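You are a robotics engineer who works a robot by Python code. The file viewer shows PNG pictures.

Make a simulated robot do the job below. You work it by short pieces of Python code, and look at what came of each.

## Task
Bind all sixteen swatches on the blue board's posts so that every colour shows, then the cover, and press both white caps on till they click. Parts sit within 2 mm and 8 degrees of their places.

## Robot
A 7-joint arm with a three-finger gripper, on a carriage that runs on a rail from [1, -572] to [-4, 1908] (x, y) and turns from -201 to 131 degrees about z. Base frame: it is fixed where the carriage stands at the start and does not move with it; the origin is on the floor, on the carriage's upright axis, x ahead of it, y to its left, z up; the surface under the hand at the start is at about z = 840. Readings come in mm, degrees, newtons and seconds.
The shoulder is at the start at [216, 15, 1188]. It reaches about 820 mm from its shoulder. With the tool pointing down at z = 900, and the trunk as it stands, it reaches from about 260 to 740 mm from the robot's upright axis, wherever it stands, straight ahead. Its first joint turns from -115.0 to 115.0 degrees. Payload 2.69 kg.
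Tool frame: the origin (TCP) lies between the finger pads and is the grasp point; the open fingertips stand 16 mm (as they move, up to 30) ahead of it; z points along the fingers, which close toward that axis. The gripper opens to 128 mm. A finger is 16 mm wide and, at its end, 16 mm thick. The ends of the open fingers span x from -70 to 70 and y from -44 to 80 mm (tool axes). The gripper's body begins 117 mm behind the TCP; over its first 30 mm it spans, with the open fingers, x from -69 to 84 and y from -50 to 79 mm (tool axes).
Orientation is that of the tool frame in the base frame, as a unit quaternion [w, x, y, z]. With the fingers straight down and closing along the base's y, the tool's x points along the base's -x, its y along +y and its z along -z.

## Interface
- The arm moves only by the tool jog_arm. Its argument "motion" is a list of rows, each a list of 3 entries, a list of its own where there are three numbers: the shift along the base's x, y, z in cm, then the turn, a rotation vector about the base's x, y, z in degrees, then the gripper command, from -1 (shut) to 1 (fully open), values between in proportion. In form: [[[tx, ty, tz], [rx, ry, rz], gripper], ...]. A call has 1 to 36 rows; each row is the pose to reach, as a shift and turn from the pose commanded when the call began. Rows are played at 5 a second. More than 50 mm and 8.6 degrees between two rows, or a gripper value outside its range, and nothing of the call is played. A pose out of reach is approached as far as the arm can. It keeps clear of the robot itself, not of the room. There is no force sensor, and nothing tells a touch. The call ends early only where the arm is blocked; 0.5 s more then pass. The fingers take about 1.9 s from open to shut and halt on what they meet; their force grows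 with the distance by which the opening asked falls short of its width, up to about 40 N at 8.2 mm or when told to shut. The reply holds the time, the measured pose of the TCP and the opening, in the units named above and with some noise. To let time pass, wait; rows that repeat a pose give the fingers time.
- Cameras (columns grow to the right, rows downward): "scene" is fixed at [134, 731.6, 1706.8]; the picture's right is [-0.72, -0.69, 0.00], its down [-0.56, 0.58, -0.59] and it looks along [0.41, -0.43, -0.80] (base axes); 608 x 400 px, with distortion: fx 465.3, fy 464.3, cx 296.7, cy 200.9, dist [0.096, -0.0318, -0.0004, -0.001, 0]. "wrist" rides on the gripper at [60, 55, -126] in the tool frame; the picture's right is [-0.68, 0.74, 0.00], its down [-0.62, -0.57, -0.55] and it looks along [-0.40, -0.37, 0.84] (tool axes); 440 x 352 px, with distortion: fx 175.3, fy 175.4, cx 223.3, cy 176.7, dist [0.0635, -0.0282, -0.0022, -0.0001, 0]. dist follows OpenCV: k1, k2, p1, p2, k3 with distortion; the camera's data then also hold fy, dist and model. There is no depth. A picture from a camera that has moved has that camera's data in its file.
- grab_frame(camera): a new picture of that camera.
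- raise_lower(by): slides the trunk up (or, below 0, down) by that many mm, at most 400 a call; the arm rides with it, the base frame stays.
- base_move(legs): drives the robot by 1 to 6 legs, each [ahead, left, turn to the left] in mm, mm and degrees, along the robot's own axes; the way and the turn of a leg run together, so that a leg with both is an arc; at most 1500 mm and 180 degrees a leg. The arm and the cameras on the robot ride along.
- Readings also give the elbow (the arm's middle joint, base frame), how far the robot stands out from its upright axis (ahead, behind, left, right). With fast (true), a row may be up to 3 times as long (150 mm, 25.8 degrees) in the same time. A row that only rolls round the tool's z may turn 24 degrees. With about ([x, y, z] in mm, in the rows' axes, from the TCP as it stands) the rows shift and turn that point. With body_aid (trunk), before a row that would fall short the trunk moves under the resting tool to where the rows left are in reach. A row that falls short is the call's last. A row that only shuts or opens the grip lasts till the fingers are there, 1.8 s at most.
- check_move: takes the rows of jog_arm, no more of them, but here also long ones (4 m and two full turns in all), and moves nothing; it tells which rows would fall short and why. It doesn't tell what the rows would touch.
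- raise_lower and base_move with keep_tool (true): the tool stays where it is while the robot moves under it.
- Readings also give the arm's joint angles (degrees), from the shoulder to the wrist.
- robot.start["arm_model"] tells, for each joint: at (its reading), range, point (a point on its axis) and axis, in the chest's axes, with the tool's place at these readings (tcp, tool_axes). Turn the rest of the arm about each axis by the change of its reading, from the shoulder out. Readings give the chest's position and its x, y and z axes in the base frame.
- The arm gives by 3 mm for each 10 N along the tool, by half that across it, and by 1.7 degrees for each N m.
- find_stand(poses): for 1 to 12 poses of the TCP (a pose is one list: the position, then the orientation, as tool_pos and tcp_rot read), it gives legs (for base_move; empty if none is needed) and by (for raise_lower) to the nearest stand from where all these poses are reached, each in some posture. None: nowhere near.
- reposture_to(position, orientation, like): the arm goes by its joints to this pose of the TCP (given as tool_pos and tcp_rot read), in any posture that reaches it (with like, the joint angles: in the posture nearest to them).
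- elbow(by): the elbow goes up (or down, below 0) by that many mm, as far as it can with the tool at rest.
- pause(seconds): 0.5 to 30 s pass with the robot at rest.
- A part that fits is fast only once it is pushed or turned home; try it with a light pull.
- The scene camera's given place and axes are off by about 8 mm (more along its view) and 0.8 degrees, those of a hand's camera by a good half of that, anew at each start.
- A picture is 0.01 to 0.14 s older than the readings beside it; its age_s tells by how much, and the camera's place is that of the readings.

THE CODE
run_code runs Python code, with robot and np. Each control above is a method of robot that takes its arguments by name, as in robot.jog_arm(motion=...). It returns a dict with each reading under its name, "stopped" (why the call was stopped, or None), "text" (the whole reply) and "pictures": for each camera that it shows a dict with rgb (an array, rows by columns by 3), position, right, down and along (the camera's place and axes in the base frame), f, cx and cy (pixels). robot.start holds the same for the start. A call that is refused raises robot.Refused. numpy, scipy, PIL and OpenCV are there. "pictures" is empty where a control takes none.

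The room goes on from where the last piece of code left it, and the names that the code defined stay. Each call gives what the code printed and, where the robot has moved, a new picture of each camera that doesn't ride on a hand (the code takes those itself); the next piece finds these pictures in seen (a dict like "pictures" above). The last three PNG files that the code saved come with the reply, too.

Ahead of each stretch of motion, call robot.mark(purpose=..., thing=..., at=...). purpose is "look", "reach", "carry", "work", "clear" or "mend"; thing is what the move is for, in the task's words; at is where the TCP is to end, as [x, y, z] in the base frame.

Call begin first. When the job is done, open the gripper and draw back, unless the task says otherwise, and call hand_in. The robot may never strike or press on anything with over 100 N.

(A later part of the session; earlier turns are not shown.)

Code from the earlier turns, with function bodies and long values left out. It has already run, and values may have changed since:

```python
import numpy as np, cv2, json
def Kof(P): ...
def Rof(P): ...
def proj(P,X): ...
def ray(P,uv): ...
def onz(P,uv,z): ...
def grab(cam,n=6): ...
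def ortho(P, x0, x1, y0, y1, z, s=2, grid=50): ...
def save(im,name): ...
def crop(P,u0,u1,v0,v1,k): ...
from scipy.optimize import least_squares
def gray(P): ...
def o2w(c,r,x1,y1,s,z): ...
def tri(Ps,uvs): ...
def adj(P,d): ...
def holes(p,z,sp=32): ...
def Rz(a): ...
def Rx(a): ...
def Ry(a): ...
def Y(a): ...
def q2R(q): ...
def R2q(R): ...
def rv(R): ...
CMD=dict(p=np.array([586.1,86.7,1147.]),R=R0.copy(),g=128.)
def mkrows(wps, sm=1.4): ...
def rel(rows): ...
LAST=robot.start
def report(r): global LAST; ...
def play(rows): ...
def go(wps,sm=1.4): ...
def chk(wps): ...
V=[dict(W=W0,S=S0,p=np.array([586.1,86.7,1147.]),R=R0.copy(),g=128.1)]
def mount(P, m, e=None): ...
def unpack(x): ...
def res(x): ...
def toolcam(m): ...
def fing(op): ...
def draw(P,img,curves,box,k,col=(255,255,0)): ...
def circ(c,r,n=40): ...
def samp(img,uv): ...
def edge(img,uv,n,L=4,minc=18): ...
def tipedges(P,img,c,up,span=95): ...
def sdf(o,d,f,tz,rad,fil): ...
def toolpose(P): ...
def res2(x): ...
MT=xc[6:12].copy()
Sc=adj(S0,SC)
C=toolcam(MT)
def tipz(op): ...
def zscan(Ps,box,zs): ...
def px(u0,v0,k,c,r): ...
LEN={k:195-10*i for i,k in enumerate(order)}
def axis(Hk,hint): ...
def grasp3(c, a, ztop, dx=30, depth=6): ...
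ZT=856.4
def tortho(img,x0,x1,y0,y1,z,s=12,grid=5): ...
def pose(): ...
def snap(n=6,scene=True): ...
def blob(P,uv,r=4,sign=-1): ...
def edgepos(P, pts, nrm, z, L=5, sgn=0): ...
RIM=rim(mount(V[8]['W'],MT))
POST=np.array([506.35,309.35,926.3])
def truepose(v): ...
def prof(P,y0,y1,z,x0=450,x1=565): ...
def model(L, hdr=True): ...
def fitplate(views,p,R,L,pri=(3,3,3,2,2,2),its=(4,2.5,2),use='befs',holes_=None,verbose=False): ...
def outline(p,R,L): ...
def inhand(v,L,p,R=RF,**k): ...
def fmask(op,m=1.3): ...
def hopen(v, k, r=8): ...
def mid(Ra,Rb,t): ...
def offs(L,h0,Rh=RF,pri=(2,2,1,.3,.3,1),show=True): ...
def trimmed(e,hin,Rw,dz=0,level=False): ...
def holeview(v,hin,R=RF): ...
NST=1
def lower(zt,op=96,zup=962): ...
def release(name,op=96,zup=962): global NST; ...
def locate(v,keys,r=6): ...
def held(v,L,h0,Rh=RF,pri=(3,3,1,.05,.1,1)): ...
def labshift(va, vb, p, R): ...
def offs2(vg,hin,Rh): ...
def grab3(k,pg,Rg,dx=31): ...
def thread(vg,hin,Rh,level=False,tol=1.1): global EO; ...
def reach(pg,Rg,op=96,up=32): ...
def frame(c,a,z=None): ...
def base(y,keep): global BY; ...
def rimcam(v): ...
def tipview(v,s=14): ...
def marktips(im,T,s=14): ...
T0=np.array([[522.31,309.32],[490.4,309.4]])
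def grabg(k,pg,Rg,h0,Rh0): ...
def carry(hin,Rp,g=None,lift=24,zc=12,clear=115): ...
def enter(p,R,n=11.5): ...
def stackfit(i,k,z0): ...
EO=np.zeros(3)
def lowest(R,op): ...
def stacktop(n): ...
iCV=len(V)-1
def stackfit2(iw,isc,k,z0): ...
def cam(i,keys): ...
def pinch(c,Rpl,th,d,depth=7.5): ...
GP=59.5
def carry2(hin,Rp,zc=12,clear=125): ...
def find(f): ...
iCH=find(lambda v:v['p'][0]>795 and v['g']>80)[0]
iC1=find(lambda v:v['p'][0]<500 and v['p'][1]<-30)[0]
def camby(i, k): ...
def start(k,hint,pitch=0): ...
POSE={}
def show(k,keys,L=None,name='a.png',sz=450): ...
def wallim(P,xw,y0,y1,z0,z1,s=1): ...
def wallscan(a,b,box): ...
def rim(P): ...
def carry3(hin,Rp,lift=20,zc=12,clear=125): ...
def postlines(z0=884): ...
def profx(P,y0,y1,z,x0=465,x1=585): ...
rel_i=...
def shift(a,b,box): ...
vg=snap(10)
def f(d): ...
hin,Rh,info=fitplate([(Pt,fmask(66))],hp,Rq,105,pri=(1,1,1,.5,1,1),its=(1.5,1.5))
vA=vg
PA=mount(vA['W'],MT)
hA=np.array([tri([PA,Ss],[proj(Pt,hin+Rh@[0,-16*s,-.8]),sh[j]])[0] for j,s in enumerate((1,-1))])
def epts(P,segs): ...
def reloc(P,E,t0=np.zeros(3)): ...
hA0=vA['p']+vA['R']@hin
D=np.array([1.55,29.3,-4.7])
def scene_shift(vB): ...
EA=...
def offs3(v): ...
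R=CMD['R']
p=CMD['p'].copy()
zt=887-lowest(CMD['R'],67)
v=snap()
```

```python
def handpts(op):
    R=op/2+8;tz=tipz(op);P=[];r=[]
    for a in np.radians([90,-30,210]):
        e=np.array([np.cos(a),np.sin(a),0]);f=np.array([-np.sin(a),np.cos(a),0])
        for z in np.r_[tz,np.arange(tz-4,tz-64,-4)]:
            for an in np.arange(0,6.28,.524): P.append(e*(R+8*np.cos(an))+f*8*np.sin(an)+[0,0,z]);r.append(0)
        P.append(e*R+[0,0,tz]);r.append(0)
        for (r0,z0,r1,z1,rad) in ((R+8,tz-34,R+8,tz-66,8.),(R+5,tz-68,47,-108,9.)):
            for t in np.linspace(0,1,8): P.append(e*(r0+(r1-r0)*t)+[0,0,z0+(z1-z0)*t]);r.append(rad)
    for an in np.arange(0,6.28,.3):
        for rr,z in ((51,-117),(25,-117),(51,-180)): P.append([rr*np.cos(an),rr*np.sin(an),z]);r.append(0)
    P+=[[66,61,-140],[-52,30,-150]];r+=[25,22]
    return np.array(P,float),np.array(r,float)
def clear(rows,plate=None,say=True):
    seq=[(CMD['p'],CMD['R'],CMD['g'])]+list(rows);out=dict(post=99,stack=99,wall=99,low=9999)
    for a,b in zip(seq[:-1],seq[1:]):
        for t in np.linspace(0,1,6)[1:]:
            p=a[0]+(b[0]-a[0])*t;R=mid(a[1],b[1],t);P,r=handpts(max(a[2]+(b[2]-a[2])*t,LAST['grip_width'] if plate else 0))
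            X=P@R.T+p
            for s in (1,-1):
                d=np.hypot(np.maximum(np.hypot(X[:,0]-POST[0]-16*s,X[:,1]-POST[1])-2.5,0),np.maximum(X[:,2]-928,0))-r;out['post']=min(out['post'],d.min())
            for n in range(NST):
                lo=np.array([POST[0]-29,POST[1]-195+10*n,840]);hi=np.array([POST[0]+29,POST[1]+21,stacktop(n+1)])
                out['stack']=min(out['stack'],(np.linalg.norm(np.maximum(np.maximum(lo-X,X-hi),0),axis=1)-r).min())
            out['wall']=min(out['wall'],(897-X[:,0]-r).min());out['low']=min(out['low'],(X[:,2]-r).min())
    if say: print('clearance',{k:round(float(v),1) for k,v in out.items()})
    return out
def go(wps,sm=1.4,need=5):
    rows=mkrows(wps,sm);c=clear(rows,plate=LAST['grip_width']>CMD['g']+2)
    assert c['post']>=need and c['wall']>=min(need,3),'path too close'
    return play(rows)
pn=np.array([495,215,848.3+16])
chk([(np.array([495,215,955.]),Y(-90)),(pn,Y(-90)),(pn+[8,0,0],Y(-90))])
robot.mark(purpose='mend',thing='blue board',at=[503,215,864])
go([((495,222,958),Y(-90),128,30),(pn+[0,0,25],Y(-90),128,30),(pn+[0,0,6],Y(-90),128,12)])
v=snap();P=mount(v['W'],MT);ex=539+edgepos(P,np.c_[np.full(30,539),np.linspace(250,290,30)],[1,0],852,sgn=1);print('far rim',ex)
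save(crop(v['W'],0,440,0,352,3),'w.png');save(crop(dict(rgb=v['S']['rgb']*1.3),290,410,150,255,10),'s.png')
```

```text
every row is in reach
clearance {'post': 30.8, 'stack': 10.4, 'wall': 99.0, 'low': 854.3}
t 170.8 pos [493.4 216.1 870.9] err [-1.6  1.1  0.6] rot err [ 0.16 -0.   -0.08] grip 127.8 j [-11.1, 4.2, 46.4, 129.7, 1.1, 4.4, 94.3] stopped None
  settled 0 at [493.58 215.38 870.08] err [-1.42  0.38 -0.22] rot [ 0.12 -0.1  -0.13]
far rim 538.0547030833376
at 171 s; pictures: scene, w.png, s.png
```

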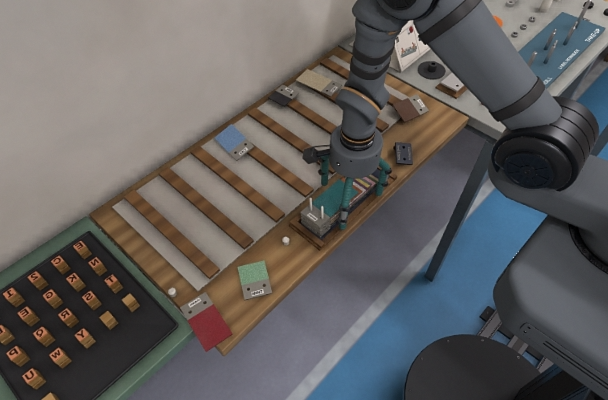

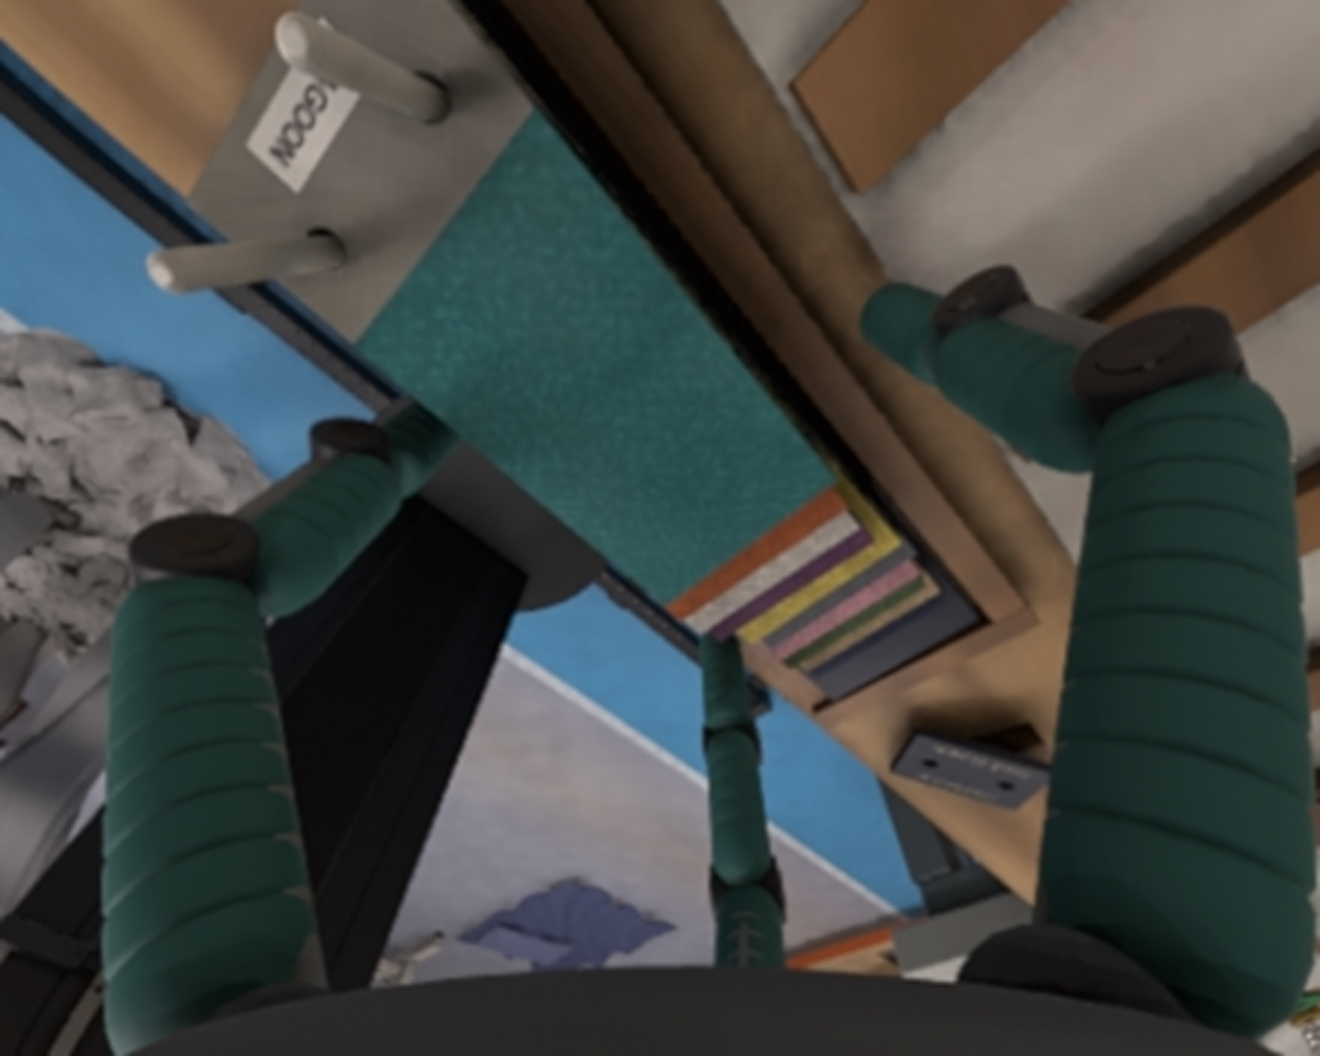

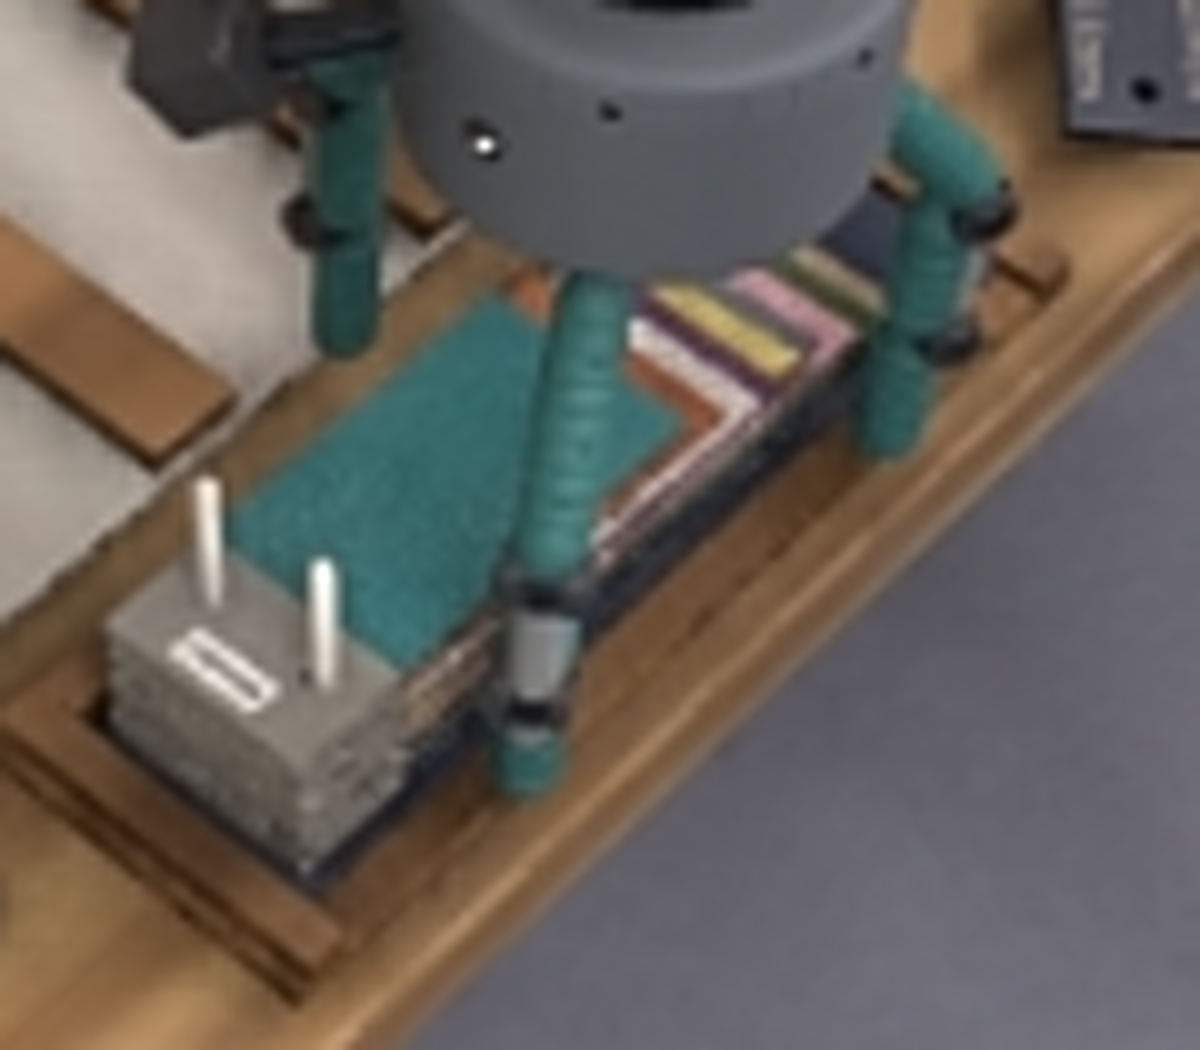

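```python
vb=V[-1]
robot.mark(purpose='mend',thing='blue board',at=[503,215,864])
go([(pn+[1.5,0,-.3],None,128,5),(pn+[7.6,0,-.3],None,128,2.5)])
v=snap();P=mount(v['W'],MT);ex=539+edgepos(P,np.c_[np.full(30,539),np.linspace(250,290,30)],[1,0],852,sgn=1);print('far rim',ex)
save(np.hstack([crop(dict(rgb=x_['S']['rgb']*1.3),290,345,185,255,11) for x_ in (vb,v,V[69])]),'s.png');save(crop(v['W'],0,440,0,352,3),'w.png')
```

```text
clearance {'post': 26.6, 'stack': 2.8, 'wall': 99.0, 'low': 848.0}
t 172.0 pos [498.2 215.4 865. ] err [-4.4  0.4  1. ] rot err [ 0.08  0.57 -0.24] grip 128.1 j [-11.2, 4.4, 48.0, 127.3, -0.6, 6.0, 95.2] stopped None
  settled 0 at [501.27 214.45 864.33] err [-1.33 -0.55  0.33] rot [-0.07  0.37 -0.22]
far rim 540.8693641200961
at 172 s; pictures: scene, s.png, w.png
```

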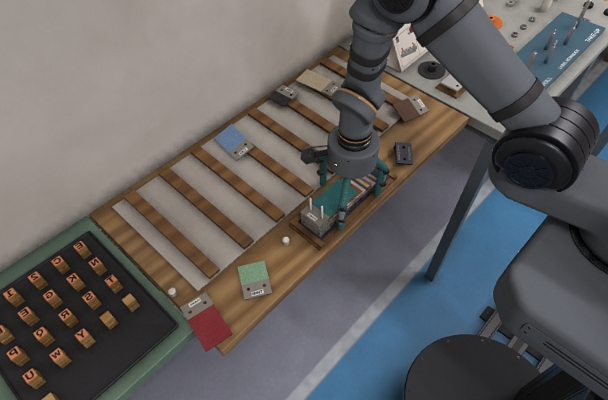

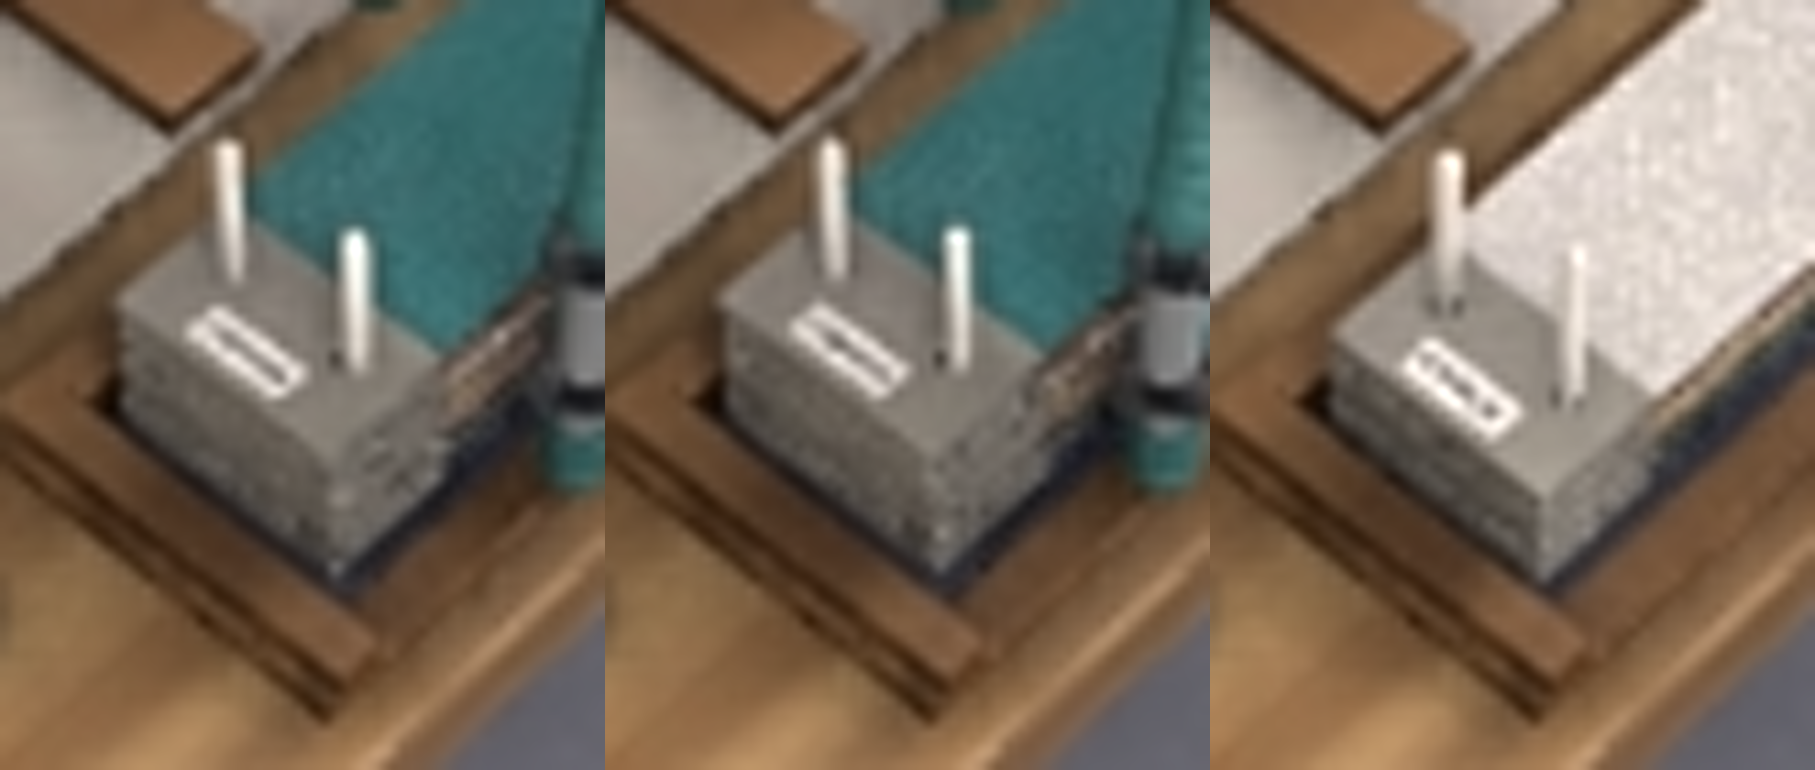

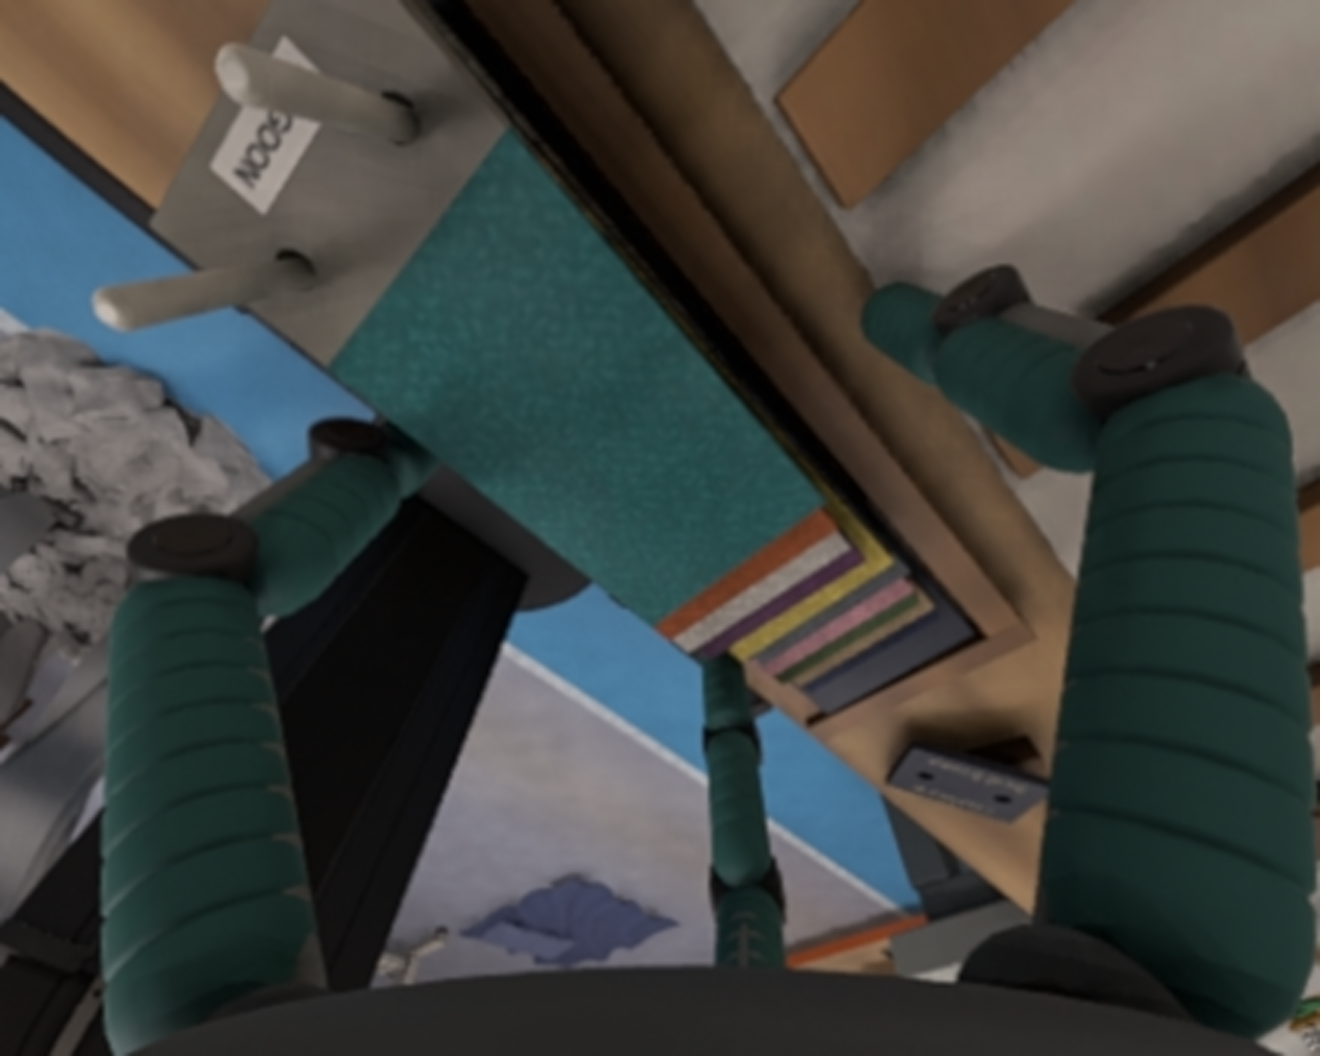

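```python
v1=V[-1]
go([(pn+[10,0,.2],None,128,2)])
v=snap();P=mount(v['W'],MT);ex=539+edgepos(P,np.c_[np.full(30,539),np.linspace(250,290,30)],[1,0],852,sgn=1);print('far rim',ex,'true x',v['p'][0]-(ex-RIM[0]))
save(np.hstack([crop(dict(rgb=x_['S']['rgb']*1.3),290,345,185,255,11) for x_ in (v1,v,V[69])]),'s.png');save(crop(v['W'],0,440,0,352,3),'w.png')
```

```text
clearance {'post': 25.0, 'stack': 0.4, 'wall': 99.0, 'low': 848.0}
t 172.8 pos [500.7 215.6 864.9] err [-4.3  0.6  0.4] rot err [ 0.    0.49 -0.16] grip 128.1 j [-11.0, 4.4, 48.1, 126.7, -0.9, 6.7, 94.9] stopped None
  settled 0 at [501.36 214.91 865.55] err [-3.64 -0.09  1.05] rot [ 0.03  0.5  -0.14]
far rim 539.2857977673217 true x 501.49122819736897
at 173 s; pictures: scene, s.png, w.png
```

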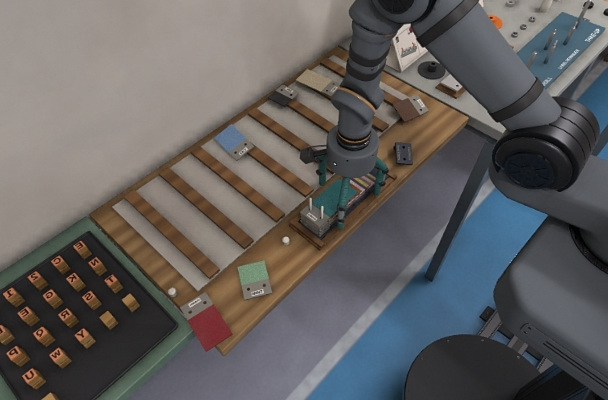

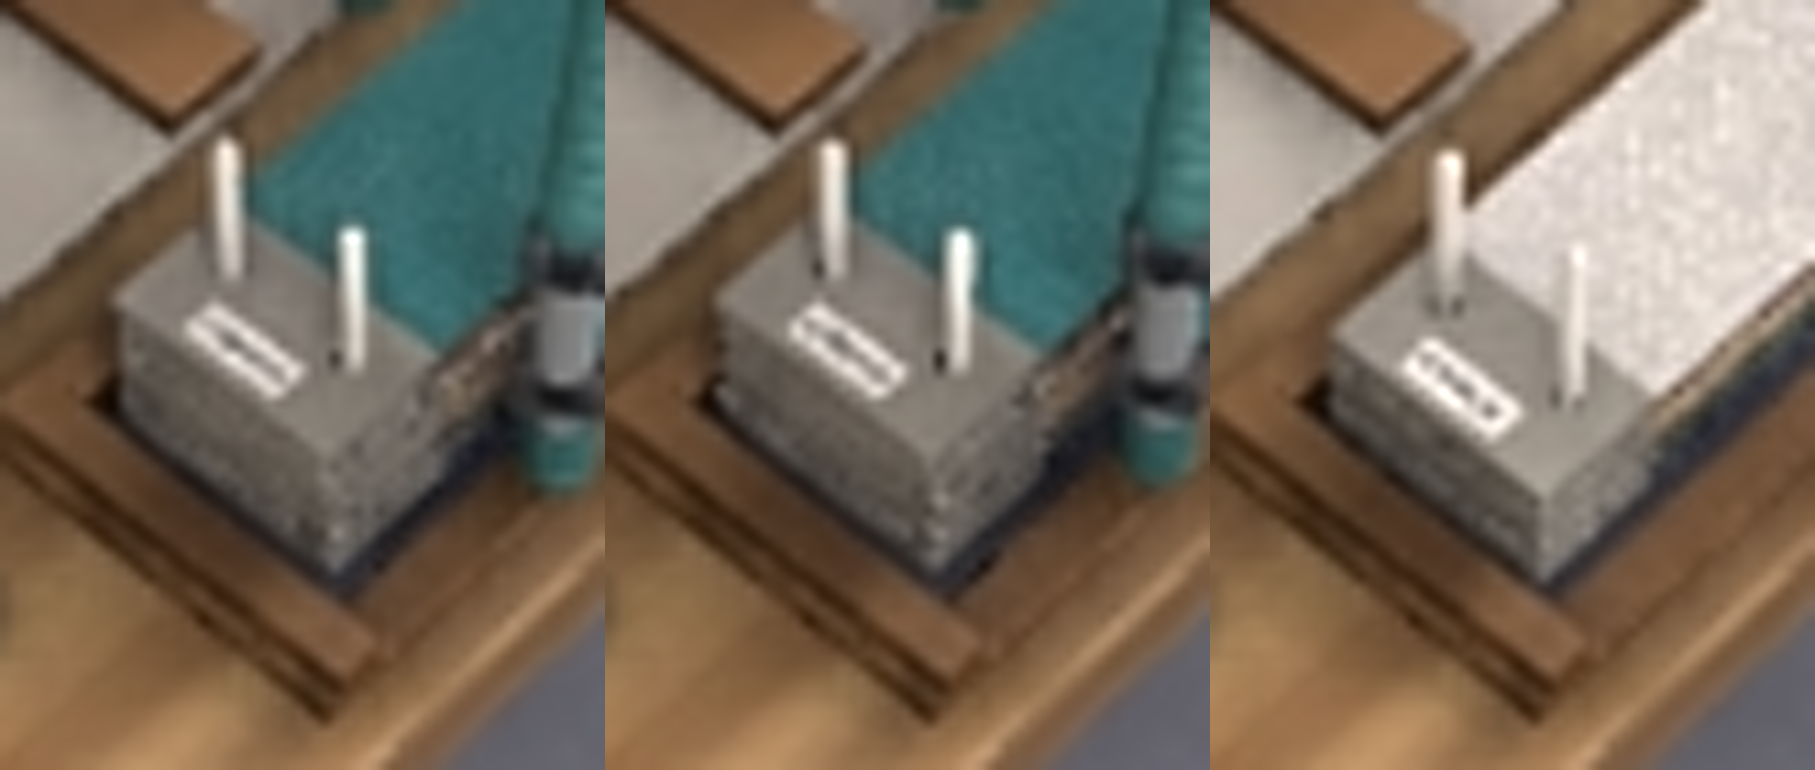

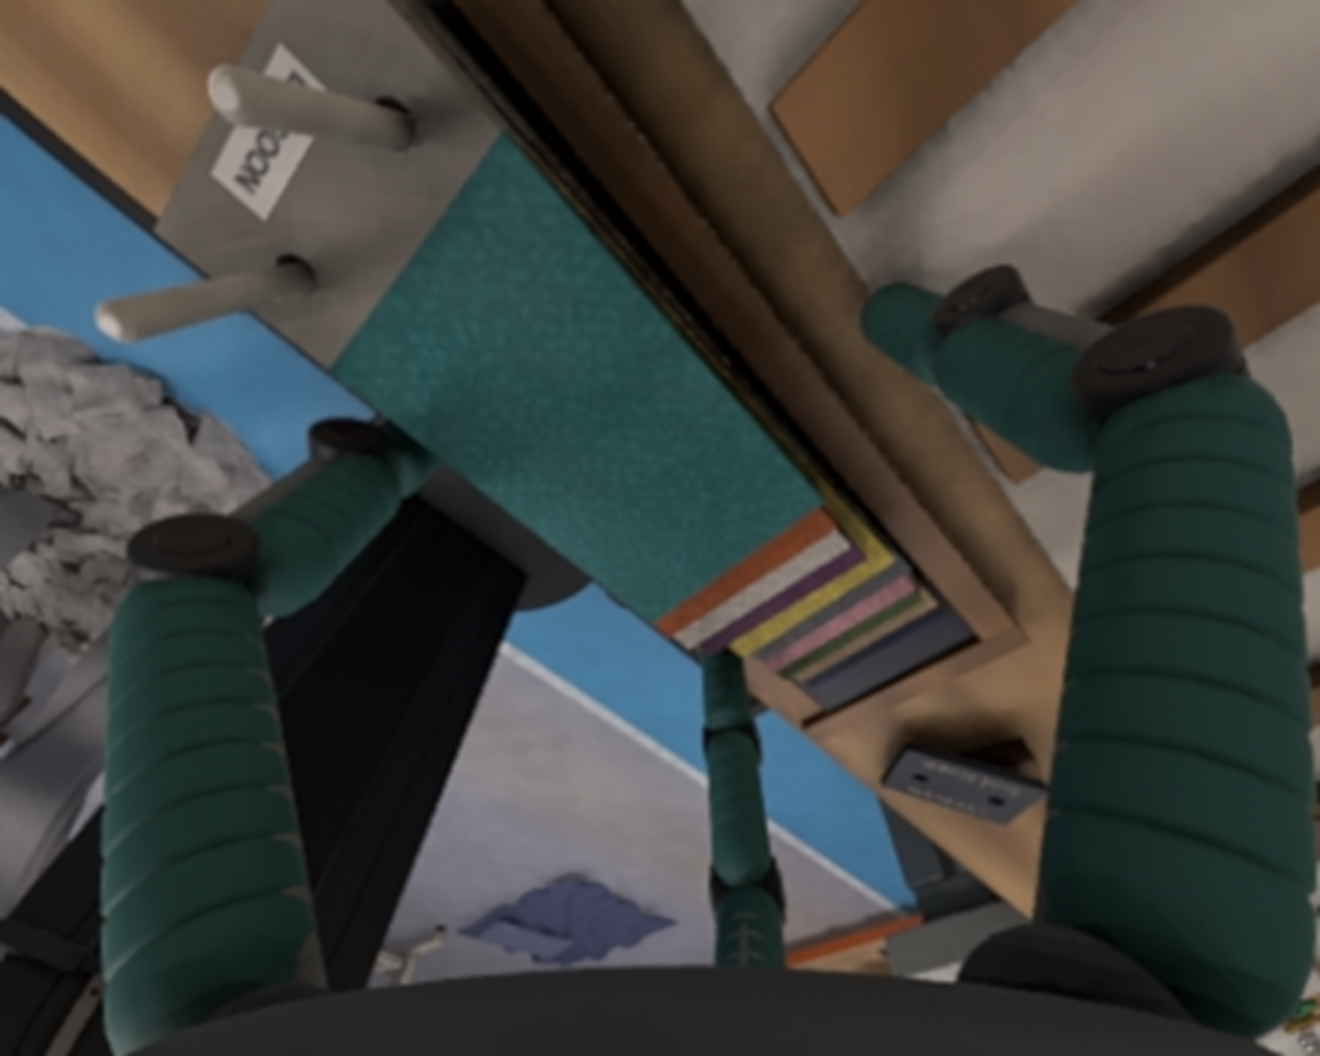

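```python
robot.mark(purpose='clear',thing='blue board',at=[496,215,945])
go([(pn+[2,0,1],None,128,6),(pn+[1,0,30],None,128,20),((497,215,950),None,110,30)])
v=snap(10);Pc=rimcam(v);print(rim(mount(v['W'],MT))-RIM,Pc['position'])
save(np.hstack([crop(dict(rgb=x_['S']['rgb']*1.3),290,345,185,255,11) for x_ in (v1,v,V[69])]),'s.png')
save(np.hstack([draw(Pc,v['W']['rgb']*1.2,postlines(888),(80,240,0,130),6),cv2.resize(marktips(tipview(v),T0),None,fx=780/644,fy=780/644)[:780]]),'w.png')
```

```text
clearance {'post': 25.3, 'stack': 0.7, 'wall': 99.0, 'low': 848.5}
t 174.7 pos [496.4 215.9 949. ] err [-0.6  0.9 -1. ] rot err [ 0.   -0.16 -0.16] grip 110.0 j [-6.6, -2.8, 30.1, 130.9, -5.7, 21.6, 94.9] stopped None
  settled 0 at [496.02 213.43 949.9 ] err [-0.98 -1.57 -0.1 ] rot [-0.06 -0.27 -0.18]
[-0.32  3.8 ] [ 547.13  267.87 1081.12]
at 175 s; pictures: scene, s.png, w.png
```

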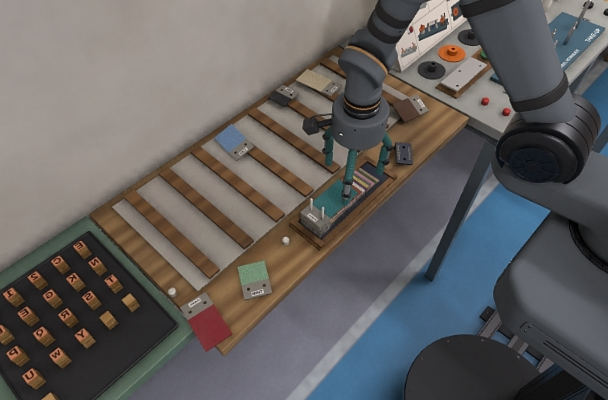

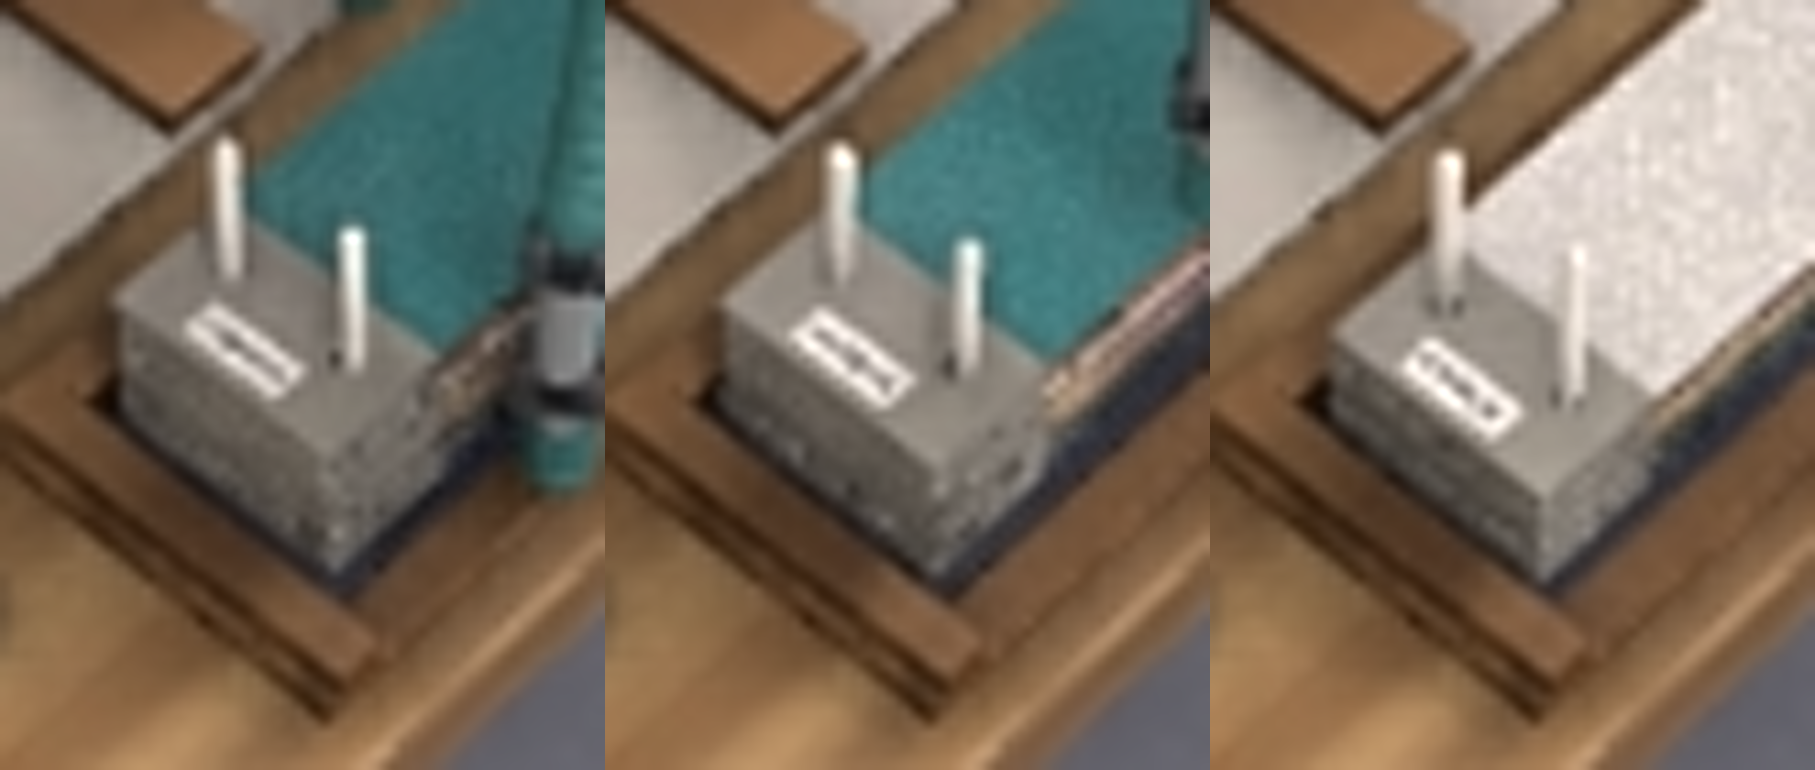

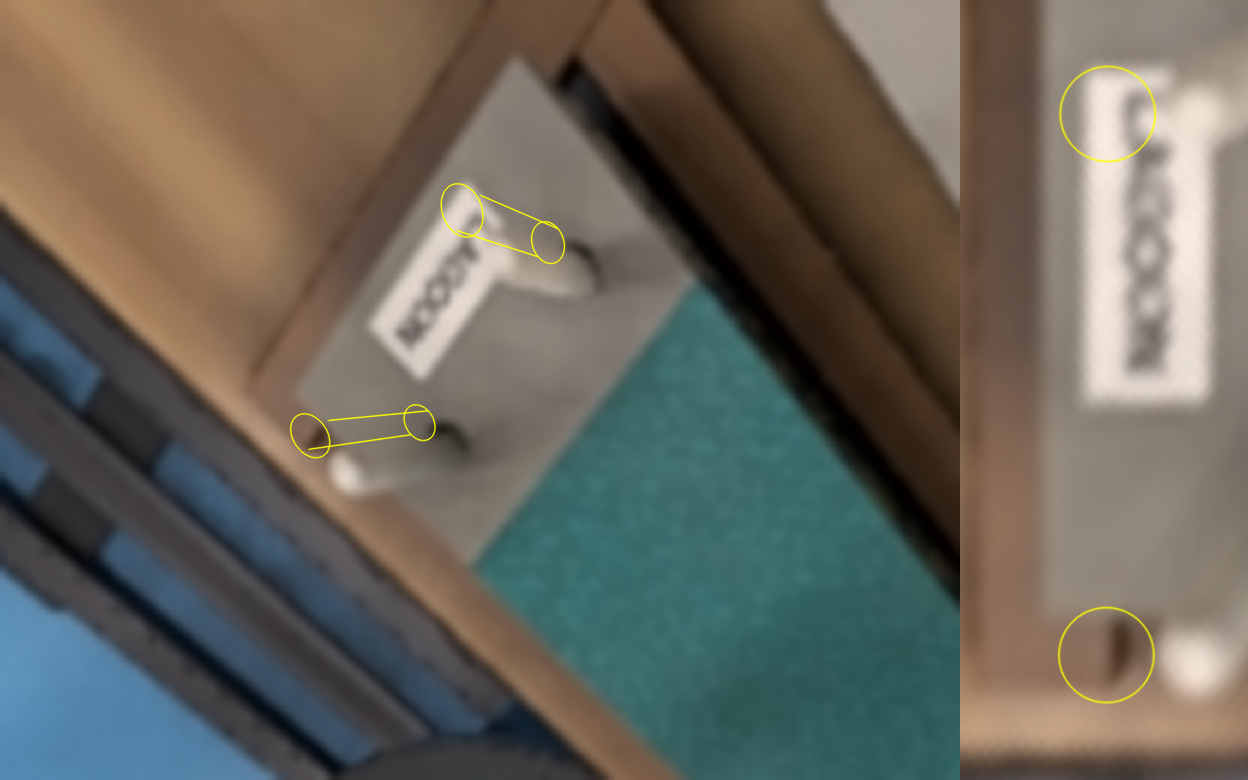

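```python
def seam(P):
    ys=np.arange(328,339,.1);X=np.stack(np.broadcast_arrays(np.linspace(541.5,549.5,16)[:,None],ys[None,:],852),-1)
    g=samp(P['rgb'],proj(P,X)).mean((0,2));g=g-np.polyval(np.polyfit(ys,g,1),ys);i=np.argmin(g);w=np.clip(g[i]*.4-g,0,None)*(abs(ys-ys[i])<2);return (w*ys).sum()/w.sum()
print([round(seam(rimcam(V[i])),2) for i in [8]+rel_i[:9]+[74]])
P=mount(v['W'],MT);ex=rim(P)[0]-RIM[0];ey=seam(P)-333.3;print(ex,ey)
Pc=adj(P,[-ex,-ey,0,0,0,0])
nt=blob(Pc,px(80,0,6,345,473),4,1);print(onz(Pc,nt,926.3),onz(Pc,px(80,0,6,497,253),926.3),onz(Pc,nt,927.3))
im=np.clip(ortho(Pc,483,529,301,318,926.3,16,0)*1.,0,255).astype(np.uint8).copy()
im2=np.clip(ortho(Pc,483,529,301,318,888,16,0)*1.3,0,255).astype(np.uint8).copy()
save(np.hstack([marktips(im,T0,16),marktips(im2,T0,16)]),'a.png')
def stip(S):
    out=[]
    for s in (1,-1):
        uv=proj(Sc,POST+[16*s,0,-1]);u,w=int(round(uv[0])),int(round(uv[1]));g=S['rgb'][w-4:w+8,u-4:u+5,2];g=np.clip((g-g[:, [0,-1]].mean())/(g[6:].max()-g[:, [0,-1]].mean()),0,1)
        out.append([(g[5:11]*np.arange(u-4,u+5)).sum()/g[5:11].sum(),w+2.5-g[:7].sum()/g[6:11].sum(1).mean()])
    return np.array(out).ravel()
for i in (0,iC1,iCV,iCH,len(V)-1): print(i,stip(V[i]['S']))
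```

```text
[np.float64(333.75), np.float64(333.53), np.float64(333.44), np.float64(333.24), np.float64(333.37), np.float64(333.42), np.float64(333.44), np.float64(333.25), np.float64(333.14), np.float64(333.26), np.float64(333.36)]
-0.32091990540357074 -0.4368833841743367
[[489.79 308.28 926.3 ]] [[522.2  308.73 926.3 ]] [[490.16 308.05 927.3 ]]
0 [311.27 196.84 322.56 206.23]
25 [311.23 197.17 322.47 204.96]
48 [311.14 197.26 322.55 206.04]
62 [311.31 197.57 322.3  206.78]
87 [311.86 197.98 322.45 205.27]
at 175 s; pictures: a.png
```

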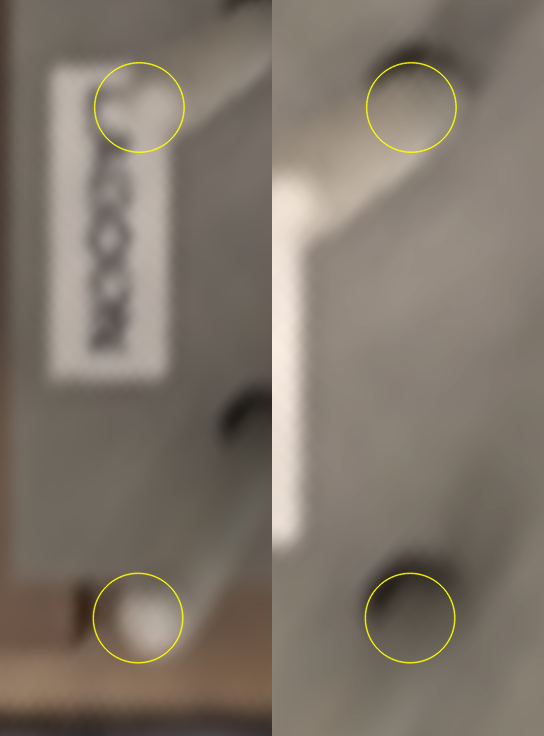

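```python
POST=np.array([506.25,308.6,926.3]);AIM=np.array([0,-.15,0])
k='cream';c,Rpl=frame(POSE[k][0],POSE[k][1][:,0]*[1,1,0]/np.linalg.norm(POSE[k][1][:2,0]),ZT)
pg,Rg,h0,Rh0=pinch(c,Rpl,25,33,6.8);print(pg,h0,pg[2]+lowest(Rg,80),[(pg+Rg@np.r_[f,tipz(80)]).round(1) for f in fing(80)])
chk([(pg+[0,0,30],Rg),(pg,Rg)])
def reach(pg,Rg,op=96,up=32,rise=4):
    p0=CMD['p'];h=pg+[0,0,up];t=min(.75,125/np.linalg.norm((h-p0)[:2]));Rm=mid(CMD['R'],Rg,t)
    m=p0+(h-p0)*t;m[2]=max(p0[2]+lowest(CMD['R'],CMD['g'])-lowest(Rm,op)+rise,h[2])
    go([(m,Rm,op,40),(h,Rg,op,36),(pg,Rg,op,14)])
robot.mark(purpose='reach',thing='ivory swatch',at=pg.round().tolist())
reach(pg,Rg,80,rise=-8)
v=snap();p,R=held(v,LEN[k],h0,Rh0,pri=(4,4,2,.2,.3,2));print('to go',Rg@(p-h0));iIV=len(V)-1
save(draw(C,v['W']['rgb'],outline(p,R,LEN[k]),(0,440,0,352),3),'a.png')
```

```text
[818.2  -35.   884.53] [43.91 25.35  7.4 ] 846.1866683421026 [array([802.5,   4.8, 849.6]), array([813.7, -77.6, 849.6]), array([872.8, -27.6, 880. ])]
every row is in reach
clearance {'post': 36.5, 'stack': 34.2, 'wall': 17.0, 'low': 846.2}
t 179.1 pos [817.3 -34.4 884. ] err [-0.9   0.6  -0.53] rot err [ 0.25 -0.01 -0.17] grip 80.0 j [25.2, -9.7, 83.7, 31.5, 1.2, 49.6, -74.1] stopped None
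  settled 0 at [818.88 -34.27 883.44] err [ 0.67  0.74 -1.09] rot [ 0.35  0.09 -0.1 ]
held [42.37 24.61  8.32] [0.16 0.3  0.26] {'b': (25, 0.15), 'f': (25, 0.08), 's': (64, 0.2)} holes [ -0.02  16.34   0.18 -16.11]
to go [ 1.9   0.39 -0.11]
at 179 s; pictures: scene, a.png
```

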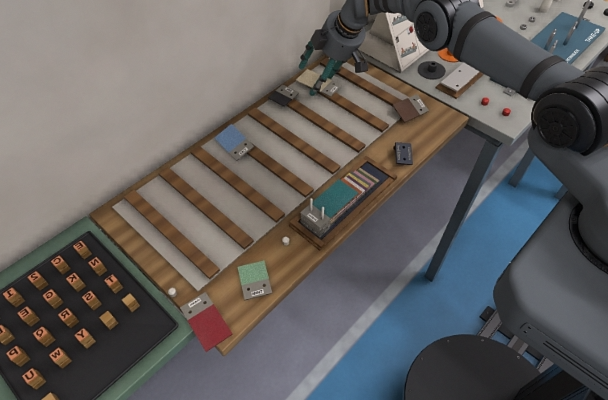

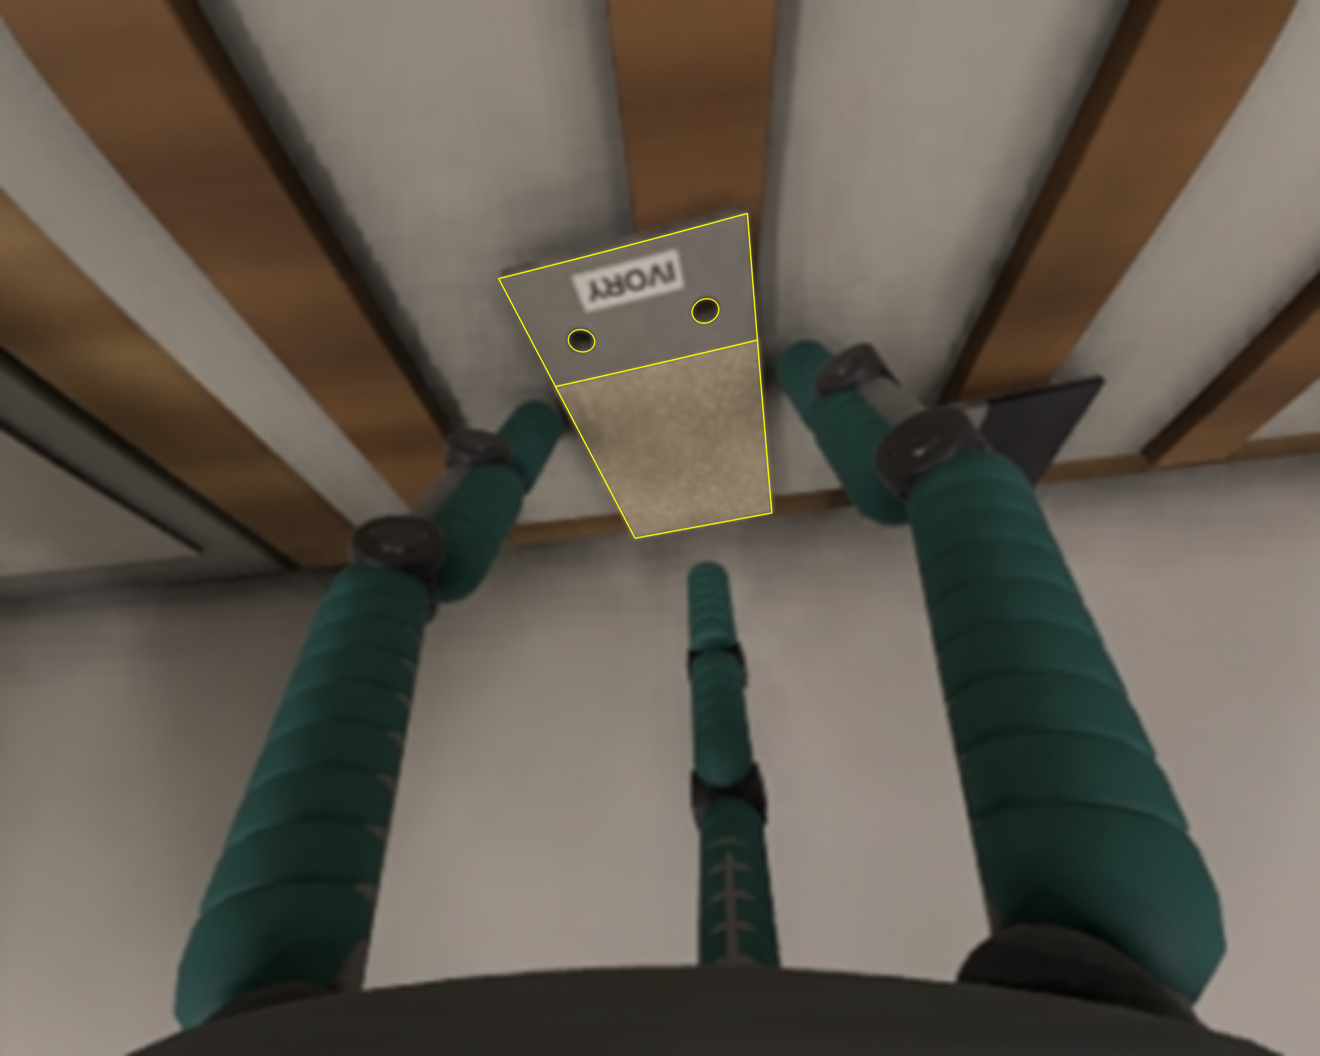

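```python
play([(CMD['p'],CMD['R'],GP)]);assert 64.5<LAST['grip_width']<69
vg=snap();hin,Rh=held(vg,LEN[k],p,Rh0,pri=(2,2,.7,.2,.3,2))
robot.mark(purpose='carry',thing='ivory swatch',at=[506,268,928])
def enter2(p,R,vg,hin,Rh):
    g=CMD['g'];play([(p+[0,0,-z],R,g) for z in (.6,2.4,4.6,6.4,7.8)])
    v=snap();s=labshift(vg,v,hin,Rh);print('label shift',s);save(np.vstack([holeview(V[-2],hin,Rh),holeview(V[-1],hin,Rh)]),'b.png');return np.linalg.norm(s)
def thread2(vg,hin,Rh,tol=1.0):
    global EO
    for i in range(4):
        e,Rw=offs2(vg,hin,Rh);assert np.linalg.norm(e[:2])<5
        v=V[-1];cs=[np.array([[480,333.11,852],[539.42,333.11,852],[539.42,280,852]])]+postlines(stacktop(NST))
        save(draw(rimcam(v),v['W']['rgb']*1.3,cs,(140,300,0,130),7),'a.png')
        if i==0: EO=EO+(AIM-e)*[1,1,0]*.5
        p,Rn=trimmed(e,hin,Rw)
        if np.linalg.norm((e-AIM)[:2])<tol and np.linalg.norm(rv(Rn@CMD['R'].T))<1.: break
        play([(p,Rn,CMD['g'])])
    return enter2(p,Rn,vg,hin,Rh)
carry3(hin,Rz(90)@Rh.T)
s=thread2(vg,hin,Rh)
```

```text
t 180.3 pos [817.4 -34.4 884. ] err [-0.8   0.6  -0.53] rot err [ 0.23 -0.   -0.06] grip 66.6 j [25.2, -9.8, 83.6, 31.6, 1.2, 49.5, -74.1] stopped None
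  settled 0 at [818.91 -34.28 883.5 ] err [ 0.71  0.73 -1.03] rot [ 0.34  0.07 -0.1 ]
held [42.09 24.14  8.73] [0.04 0.37 0.18] {'b': (25, 0.15), 'f': (25, 0.1), 's': (47, 0.14)} holes [ -0.03  16.4    0.19 -16.11]
clearance {'post': 25.6, 'stack': 37.0, 'wall': 22.5, 'low': 847.0}
t 184.6 pos [503.3 269.2 961.3] err [-1.72  1.01 -1.45] rot err [ 0.1  -0.04 -0.29] grip 66.6 j [-13.6, -20.3, 40.3, 111.2, -42.6, 54.5, 103.2] stopped None
  settled 0 at [505.33 266.35 962.03] err [ 0.31 -1.83 -0.72] rot [-0.03 -0.21 -0.21]
label shift [ 0.21 -0.01] offset [-1.19  0.65  7.56] plate turn [-0.03 -0.21 -0.21]
t 185.0 pos [505.5 268.8 962.8] err [-0.86  1.42  0.05] rot err [ 0.05 -0.1  -0.32] grip 66.6 j [-13.4, -20.2, 40.2, 111.0, -42.7, 54.6, 102.8] stopped None
  settled 0 at [505.65 267.55 961.59] err [-0.72  0.17 -1.17] rot [ 0.04 -0.14 -0.37]
label shift [ 0.2  -0.01] offset [ 0.39 -0.53  7.16] plate turn [ 0.04 -0.14 -0.16]
t 186.8 pos [504.4 268.8 956. ] err [-1.68  1.04  1.05] rot err [-0.01 -0.14 -0.21] grip 66.6 j [-13.5, -20.5, 41.3, 111.2, -43.0, 53.3, 104.1] stopped None
  settled 0 at [505.1  266.66 955.74] err [-0.98 -1.1   0.78] rot [-0.08 -0.18 -0.16]
label shift [ 0.19 -0.01]
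at 187 s; pictures: scene, a.png, b.png
```

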